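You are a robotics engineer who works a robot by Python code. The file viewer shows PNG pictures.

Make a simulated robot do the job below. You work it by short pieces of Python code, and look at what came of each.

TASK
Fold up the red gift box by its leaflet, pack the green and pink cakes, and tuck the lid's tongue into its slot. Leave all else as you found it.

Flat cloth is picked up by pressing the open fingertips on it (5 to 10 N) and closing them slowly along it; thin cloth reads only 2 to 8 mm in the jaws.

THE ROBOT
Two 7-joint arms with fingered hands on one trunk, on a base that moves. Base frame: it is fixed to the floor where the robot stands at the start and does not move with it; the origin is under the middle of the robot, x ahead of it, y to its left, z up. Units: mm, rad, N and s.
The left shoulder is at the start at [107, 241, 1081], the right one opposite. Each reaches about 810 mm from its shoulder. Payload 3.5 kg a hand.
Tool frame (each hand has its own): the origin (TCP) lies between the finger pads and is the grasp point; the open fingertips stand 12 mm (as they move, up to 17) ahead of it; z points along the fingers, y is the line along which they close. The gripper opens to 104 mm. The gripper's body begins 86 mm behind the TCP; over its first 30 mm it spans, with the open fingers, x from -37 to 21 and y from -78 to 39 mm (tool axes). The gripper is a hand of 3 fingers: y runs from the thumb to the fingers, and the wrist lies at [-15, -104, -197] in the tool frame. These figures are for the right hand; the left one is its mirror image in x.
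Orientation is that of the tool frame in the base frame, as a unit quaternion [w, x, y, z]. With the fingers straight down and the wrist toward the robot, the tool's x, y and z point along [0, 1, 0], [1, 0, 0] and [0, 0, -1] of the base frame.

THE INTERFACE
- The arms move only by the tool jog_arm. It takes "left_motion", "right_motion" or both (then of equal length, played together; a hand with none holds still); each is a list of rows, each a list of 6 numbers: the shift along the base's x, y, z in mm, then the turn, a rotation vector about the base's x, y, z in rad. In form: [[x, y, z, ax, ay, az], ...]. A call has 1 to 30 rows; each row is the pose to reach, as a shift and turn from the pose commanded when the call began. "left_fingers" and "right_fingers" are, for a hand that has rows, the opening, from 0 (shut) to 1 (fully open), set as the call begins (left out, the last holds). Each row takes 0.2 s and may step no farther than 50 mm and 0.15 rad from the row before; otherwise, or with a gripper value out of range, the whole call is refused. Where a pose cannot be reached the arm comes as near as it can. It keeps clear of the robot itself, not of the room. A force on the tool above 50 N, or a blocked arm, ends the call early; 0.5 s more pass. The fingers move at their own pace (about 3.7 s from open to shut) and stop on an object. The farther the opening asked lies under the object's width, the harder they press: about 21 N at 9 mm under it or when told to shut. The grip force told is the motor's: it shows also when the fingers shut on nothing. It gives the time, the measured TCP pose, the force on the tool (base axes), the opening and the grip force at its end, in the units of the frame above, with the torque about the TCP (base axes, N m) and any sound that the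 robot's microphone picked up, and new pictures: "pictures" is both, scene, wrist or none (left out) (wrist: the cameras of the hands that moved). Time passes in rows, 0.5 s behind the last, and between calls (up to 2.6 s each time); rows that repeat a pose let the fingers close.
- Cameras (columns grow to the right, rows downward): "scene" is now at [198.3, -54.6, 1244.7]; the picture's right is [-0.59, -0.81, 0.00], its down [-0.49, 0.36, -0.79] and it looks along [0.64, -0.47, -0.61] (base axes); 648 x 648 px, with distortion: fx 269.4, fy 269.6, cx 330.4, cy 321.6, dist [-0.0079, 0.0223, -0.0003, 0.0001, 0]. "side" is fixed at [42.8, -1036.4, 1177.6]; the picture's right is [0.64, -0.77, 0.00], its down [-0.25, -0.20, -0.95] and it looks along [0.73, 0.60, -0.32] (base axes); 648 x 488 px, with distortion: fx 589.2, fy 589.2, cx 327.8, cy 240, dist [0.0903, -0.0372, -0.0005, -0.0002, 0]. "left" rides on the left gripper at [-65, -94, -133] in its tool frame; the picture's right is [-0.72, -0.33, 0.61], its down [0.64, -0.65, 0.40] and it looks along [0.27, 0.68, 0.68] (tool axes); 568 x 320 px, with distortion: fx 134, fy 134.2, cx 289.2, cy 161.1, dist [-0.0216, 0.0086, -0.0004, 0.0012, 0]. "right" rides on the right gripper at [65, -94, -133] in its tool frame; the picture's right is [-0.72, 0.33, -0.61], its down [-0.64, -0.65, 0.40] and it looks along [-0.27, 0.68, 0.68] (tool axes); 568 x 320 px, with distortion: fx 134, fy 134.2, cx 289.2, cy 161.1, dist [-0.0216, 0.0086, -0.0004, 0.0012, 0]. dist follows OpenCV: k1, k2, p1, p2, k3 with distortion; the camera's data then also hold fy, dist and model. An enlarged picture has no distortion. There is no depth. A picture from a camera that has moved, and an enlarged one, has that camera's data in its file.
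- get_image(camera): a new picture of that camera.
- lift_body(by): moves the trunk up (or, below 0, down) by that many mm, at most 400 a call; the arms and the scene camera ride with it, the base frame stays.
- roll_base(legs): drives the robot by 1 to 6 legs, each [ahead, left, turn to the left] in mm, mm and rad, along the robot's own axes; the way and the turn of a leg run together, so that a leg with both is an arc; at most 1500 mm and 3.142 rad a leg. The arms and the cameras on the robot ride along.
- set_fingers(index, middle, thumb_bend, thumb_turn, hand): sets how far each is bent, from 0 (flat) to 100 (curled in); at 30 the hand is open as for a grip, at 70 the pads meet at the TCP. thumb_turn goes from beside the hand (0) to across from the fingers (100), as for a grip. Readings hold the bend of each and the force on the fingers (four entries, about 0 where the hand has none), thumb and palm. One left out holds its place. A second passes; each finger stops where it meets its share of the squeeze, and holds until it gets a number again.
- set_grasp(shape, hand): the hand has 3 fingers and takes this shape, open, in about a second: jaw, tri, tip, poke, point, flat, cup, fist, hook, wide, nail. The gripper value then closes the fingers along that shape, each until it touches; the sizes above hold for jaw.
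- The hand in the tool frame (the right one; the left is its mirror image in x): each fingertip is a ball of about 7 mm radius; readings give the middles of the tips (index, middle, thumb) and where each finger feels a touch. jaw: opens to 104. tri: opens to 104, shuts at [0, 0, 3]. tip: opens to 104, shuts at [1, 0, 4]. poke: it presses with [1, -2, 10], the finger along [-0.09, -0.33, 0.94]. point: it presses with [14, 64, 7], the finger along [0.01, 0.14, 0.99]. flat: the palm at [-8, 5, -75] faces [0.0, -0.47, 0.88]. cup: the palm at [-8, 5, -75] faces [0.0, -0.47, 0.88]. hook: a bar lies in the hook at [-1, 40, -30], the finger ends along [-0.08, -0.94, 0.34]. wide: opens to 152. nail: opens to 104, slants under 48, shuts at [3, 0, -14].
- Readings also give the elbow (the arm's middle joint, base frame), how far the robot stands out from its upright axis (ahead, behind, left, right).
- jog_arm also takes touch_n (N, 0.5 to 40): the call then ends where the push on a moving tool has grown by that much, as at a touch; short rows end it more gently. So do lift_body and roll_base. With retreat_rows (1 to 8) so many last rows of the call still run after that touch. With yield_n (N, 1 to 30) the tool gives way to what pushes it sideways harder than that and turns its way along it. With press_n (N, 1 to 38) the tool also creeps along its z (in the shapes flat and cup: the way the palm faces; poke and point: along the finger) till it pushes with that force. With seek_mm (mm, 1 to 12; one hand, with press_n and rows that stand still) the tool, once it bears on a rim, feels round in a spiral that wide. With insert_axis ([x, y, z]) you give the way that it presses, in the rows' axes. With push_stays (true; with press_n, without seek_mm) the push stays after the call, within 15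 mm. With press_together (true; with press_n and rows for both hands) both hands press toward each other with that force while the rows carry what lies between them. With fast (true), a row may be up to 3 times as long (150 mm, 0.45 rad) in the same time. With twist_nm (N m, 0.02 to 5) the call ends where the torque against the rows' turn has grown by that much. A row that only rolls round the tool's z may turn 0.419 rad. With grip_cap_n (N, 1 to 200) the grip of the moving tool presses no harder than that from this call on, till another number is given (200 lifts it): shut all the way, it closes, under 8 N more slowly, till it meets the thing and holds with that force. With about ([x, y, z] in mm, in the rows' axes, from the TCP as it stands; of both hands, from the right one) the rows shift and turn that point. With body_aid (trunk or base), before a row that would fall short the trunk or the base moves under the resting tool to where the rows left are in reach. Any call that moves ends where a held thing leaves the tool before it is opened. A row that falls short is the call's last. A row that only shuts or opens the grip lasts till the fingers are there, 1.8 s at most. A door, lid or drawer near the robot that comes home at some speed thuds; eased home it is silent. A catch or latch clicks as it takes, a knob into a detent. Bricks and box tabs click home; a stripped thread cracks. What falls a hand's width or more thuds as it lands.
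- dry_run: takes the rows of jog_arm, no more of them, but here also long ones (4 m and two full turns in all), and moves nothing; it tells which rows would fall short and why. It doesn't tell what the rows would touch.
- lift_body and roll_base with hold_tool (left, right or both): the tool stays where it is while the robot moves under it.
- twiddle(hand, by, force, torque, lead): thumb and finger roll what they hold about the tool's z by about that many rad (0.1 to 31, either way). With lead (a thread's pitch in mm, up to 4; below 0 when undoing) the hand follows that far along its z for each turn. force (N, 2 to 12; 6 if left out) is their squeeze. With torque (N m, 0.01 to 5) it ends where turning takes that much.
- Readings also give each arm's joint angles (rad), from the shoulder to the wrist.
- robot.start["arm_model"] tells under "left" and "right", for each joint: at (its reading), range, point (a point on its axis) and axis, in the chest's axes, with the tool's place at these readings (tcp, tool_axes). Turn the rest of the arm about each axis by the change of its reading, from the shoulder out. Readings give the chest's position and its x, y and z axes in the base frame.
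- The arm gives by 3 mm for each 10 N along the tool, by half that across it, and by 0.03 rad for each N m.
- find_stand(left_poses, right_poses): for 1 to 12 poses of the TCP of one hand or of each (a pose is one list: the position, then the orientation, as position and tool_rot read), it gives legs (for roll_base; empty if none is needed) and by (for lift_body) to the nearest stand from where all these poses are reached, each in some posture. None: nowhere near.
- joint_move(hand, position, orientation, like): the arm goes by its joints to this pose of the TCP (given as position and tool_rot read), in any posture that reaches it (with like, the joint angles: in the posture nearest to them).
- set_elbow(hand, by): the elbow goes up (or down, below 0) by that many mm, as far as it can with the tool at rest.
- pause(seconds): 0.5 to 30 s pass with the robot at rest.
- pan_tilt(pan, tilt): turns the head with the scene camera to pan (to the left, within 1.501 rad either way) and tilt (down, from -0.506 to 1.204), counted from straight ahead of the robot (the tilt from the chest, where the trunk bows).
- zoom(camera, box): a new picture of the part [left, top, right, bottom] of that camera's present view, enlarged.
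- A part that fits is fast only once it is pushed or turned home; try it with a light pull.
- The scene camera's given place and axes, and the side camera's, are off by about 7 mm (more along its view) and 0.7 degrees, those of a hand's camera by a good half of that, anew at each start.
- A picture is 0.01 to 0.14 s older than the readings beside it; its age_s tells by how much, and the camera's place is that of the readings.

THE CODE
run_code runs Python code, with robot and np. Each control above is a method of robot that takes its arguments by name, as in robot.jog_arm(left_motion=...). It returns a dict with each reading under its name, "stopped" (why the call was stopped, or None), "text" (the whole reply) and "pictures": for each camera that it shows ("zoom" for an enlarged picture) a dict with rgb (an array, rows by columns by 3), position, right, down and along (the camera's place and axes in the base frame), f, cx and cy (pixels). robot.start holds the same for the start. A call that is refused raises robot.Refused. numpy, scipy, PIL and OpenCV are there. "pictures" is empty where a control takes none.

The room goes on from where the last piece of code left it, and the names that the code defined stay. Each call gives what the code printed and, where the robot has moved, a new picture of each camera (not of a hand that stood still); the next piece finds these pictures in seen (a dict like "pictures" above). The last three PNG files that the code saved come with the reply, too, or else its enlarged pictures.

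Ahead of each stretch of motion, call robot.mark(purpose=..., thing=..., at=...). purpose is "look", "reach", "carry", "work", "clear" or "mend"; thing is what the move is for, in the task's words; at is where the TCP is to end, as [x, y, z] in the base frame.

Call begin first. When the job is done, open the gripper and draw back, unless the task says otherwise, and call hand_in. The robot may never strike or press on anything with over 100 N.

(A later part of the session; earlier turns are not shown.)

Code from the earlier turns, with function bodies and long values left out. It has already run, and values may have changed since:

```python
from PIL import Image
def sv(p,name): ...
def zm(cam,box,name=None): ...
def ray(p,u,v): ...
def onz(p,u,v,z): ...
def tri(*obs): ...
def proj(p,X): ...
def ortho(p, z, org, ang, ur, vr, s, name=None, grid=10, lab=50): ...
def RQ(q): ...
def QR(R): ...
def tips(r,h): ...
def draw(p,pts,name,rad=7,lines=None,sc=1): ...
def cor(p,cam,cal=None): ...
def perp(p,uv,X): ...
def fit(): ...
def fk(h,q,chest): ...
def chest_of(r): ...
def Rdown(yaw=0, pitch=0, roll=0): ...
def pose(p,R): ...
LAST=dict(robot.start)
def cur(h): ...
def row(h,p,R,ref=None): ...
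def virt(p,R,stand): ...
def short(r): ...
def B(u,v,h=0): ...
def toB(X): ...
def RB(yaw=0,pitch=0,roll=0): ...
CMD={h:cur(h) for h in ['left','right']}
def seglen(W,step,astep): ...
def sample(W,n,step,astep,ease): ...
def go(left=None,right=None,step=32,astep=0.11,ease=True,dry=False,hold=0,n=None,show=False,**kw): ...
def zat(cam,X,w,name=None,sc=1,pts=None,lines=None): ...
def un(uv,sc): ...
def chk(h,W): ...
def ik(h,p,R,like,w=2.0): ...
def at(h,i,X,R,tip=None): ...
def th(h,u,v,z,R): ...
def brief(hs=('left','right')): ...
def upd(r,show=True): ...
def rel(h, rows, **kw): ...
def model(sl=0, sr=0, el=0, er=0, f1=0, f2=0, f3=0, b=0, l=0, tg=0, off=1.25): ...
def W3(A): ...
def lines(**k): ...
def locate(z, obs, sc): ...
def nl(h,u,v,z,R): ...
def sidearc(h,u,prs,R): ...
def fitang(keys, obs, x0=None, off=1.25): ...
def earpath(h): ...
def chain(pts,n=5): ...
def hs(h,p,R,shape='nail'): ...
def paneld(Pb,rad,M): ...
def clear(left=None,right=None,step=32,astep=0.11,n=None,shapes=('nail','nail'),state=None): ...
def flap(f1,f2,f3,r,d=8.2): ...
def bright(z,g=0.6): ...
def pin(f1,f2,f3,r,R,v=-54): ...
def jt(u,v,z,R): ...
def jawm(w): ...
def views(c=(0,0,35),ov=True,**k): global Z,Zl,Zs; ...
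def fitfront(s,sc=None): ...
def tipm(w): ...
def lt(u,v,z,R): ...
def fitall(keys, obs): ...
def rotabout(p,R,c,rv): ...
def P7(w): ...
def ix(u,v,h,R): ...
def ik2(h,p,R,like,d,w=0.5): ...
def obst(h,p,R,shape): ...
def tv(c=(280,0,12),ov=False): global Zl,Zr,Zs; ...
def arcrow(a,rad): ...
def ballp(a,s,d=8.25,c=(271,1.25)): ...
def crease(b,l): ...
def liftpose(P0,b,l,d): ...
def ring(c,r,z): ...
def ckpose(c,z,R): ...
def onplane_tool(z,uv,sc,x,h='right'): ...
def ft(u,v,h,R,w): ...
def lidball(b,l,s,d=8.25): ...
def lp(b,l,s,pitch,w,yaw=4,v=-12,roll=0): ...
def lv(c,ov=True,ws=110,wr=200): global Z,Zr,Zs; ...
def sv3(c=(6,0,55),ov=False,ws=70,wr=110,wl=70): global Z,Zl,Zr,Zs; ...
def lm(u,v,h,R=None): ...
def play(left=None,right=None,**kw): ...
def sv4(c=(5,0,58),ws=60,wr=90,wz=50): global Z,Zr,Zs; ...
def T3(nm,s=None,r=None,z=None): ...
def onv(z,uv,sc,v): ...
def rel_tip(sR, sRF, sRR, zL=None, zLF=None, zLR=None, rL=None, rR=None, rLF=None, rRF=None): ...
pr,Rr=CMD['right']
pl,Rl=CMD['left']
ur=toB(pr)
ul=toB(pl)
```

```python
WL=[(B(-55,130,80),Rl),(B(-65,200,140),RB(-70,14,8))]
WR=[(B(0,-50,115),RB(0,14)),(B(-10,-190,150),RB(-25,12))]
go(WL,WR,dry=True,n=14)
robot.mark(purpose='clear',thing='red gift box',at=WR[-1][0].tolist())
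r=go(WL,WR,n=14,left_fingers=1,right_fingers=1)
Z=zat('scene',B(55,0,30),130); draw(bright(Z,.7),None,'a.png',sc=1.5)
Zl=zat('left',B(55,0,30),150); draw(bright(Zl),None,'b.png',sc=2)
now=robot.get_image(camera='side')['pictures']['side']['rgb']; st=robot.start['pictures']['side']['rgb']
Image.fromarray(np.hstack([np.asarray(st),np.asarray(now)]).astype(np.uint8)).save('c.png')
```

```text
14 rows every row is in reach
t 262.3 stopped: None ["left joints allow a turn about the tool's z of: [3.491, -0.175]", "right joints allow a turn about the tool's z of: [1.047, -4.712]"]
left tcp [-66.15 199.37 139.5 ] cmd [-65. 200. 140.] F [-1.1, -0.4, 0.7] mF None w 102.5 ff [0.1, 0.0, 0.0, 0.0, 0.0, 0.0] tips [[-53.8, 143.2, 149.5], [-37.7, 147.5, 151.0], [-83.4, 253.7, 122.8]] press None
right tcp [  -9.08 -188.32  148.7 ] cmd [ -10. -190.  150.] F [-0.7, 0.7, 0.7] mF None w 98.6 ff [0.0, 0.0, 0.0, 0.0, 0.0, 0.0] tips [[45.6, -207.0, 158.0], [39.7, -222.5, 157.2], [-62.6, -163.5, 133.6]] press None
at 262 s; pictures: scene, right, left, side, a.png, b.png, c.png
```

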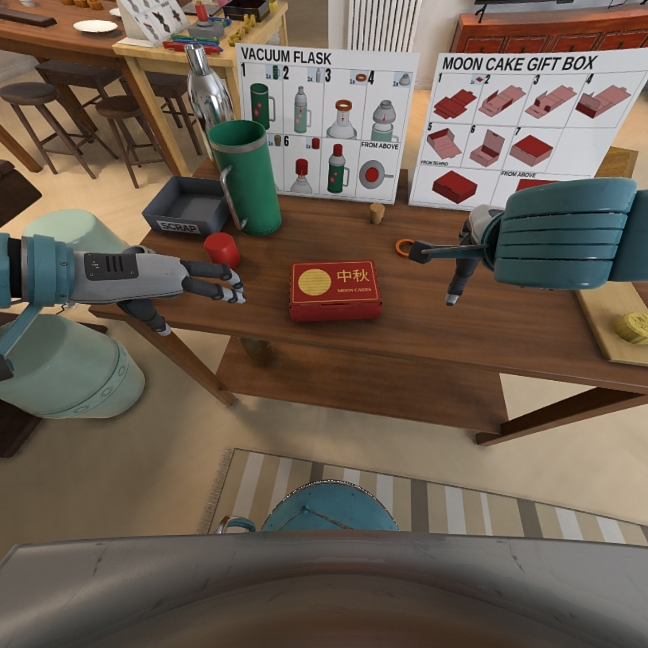

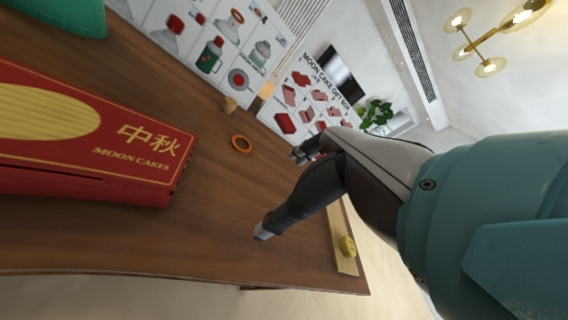

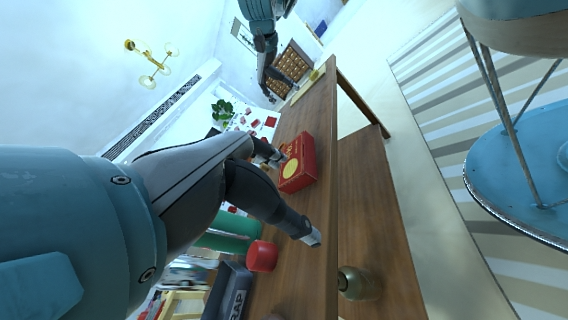

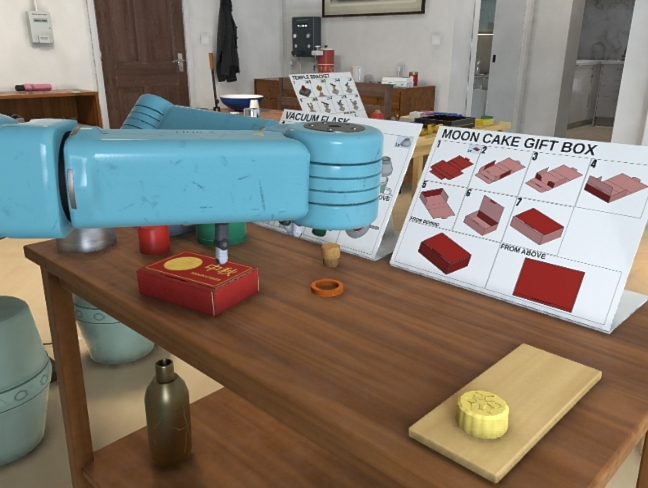

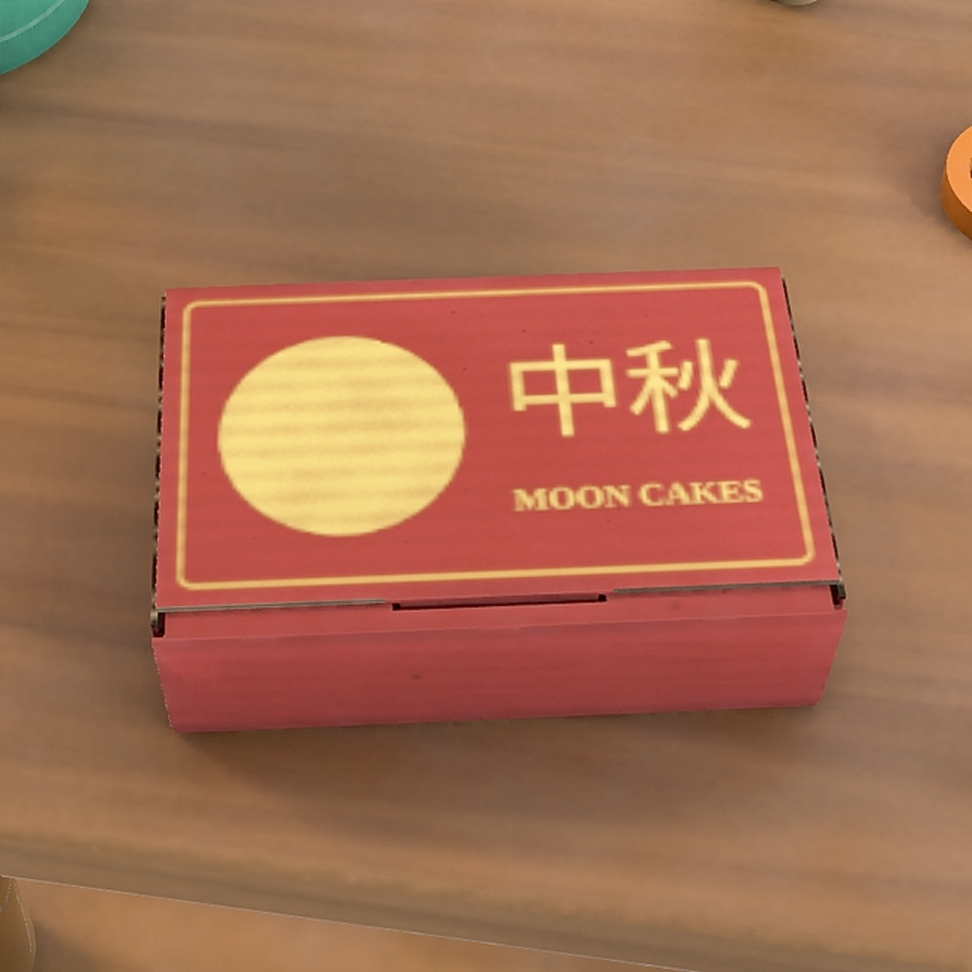

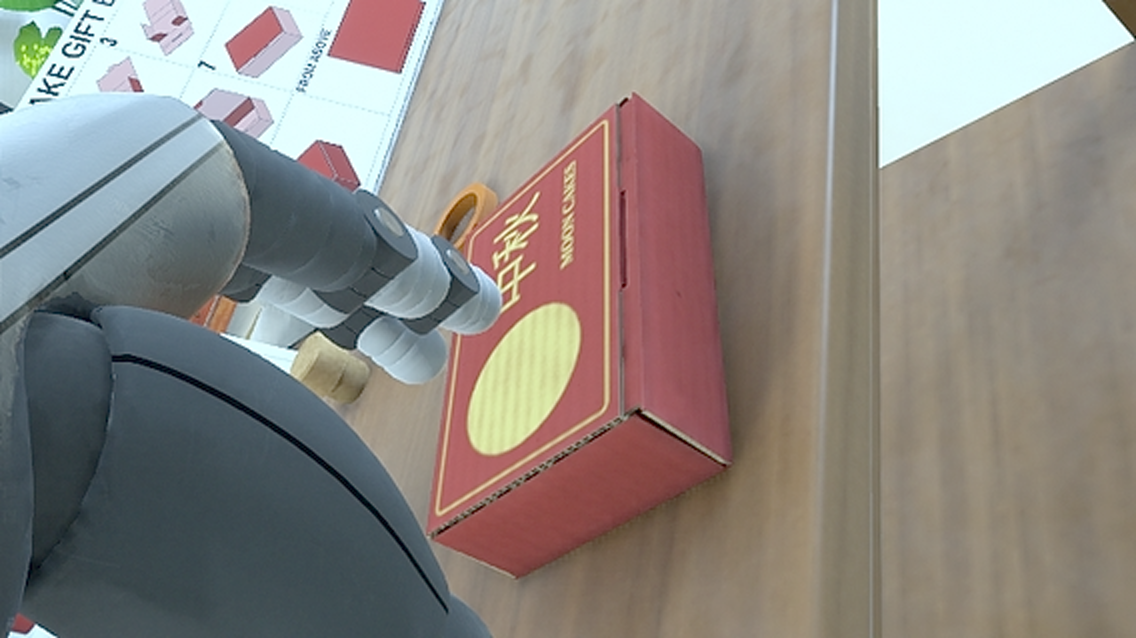

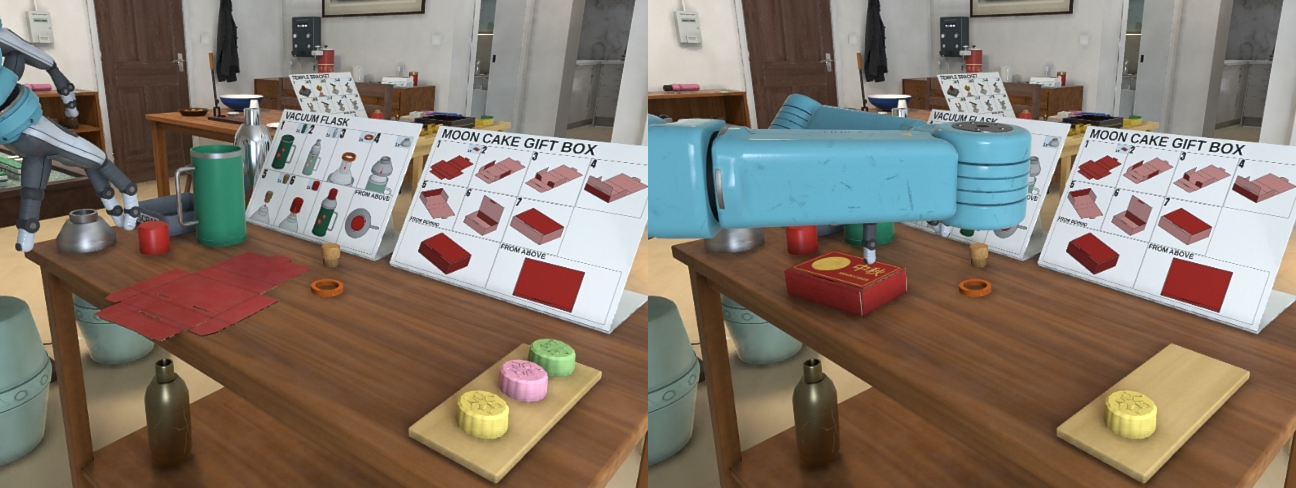

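Request:
hand_in()

```text
Handed in.
```

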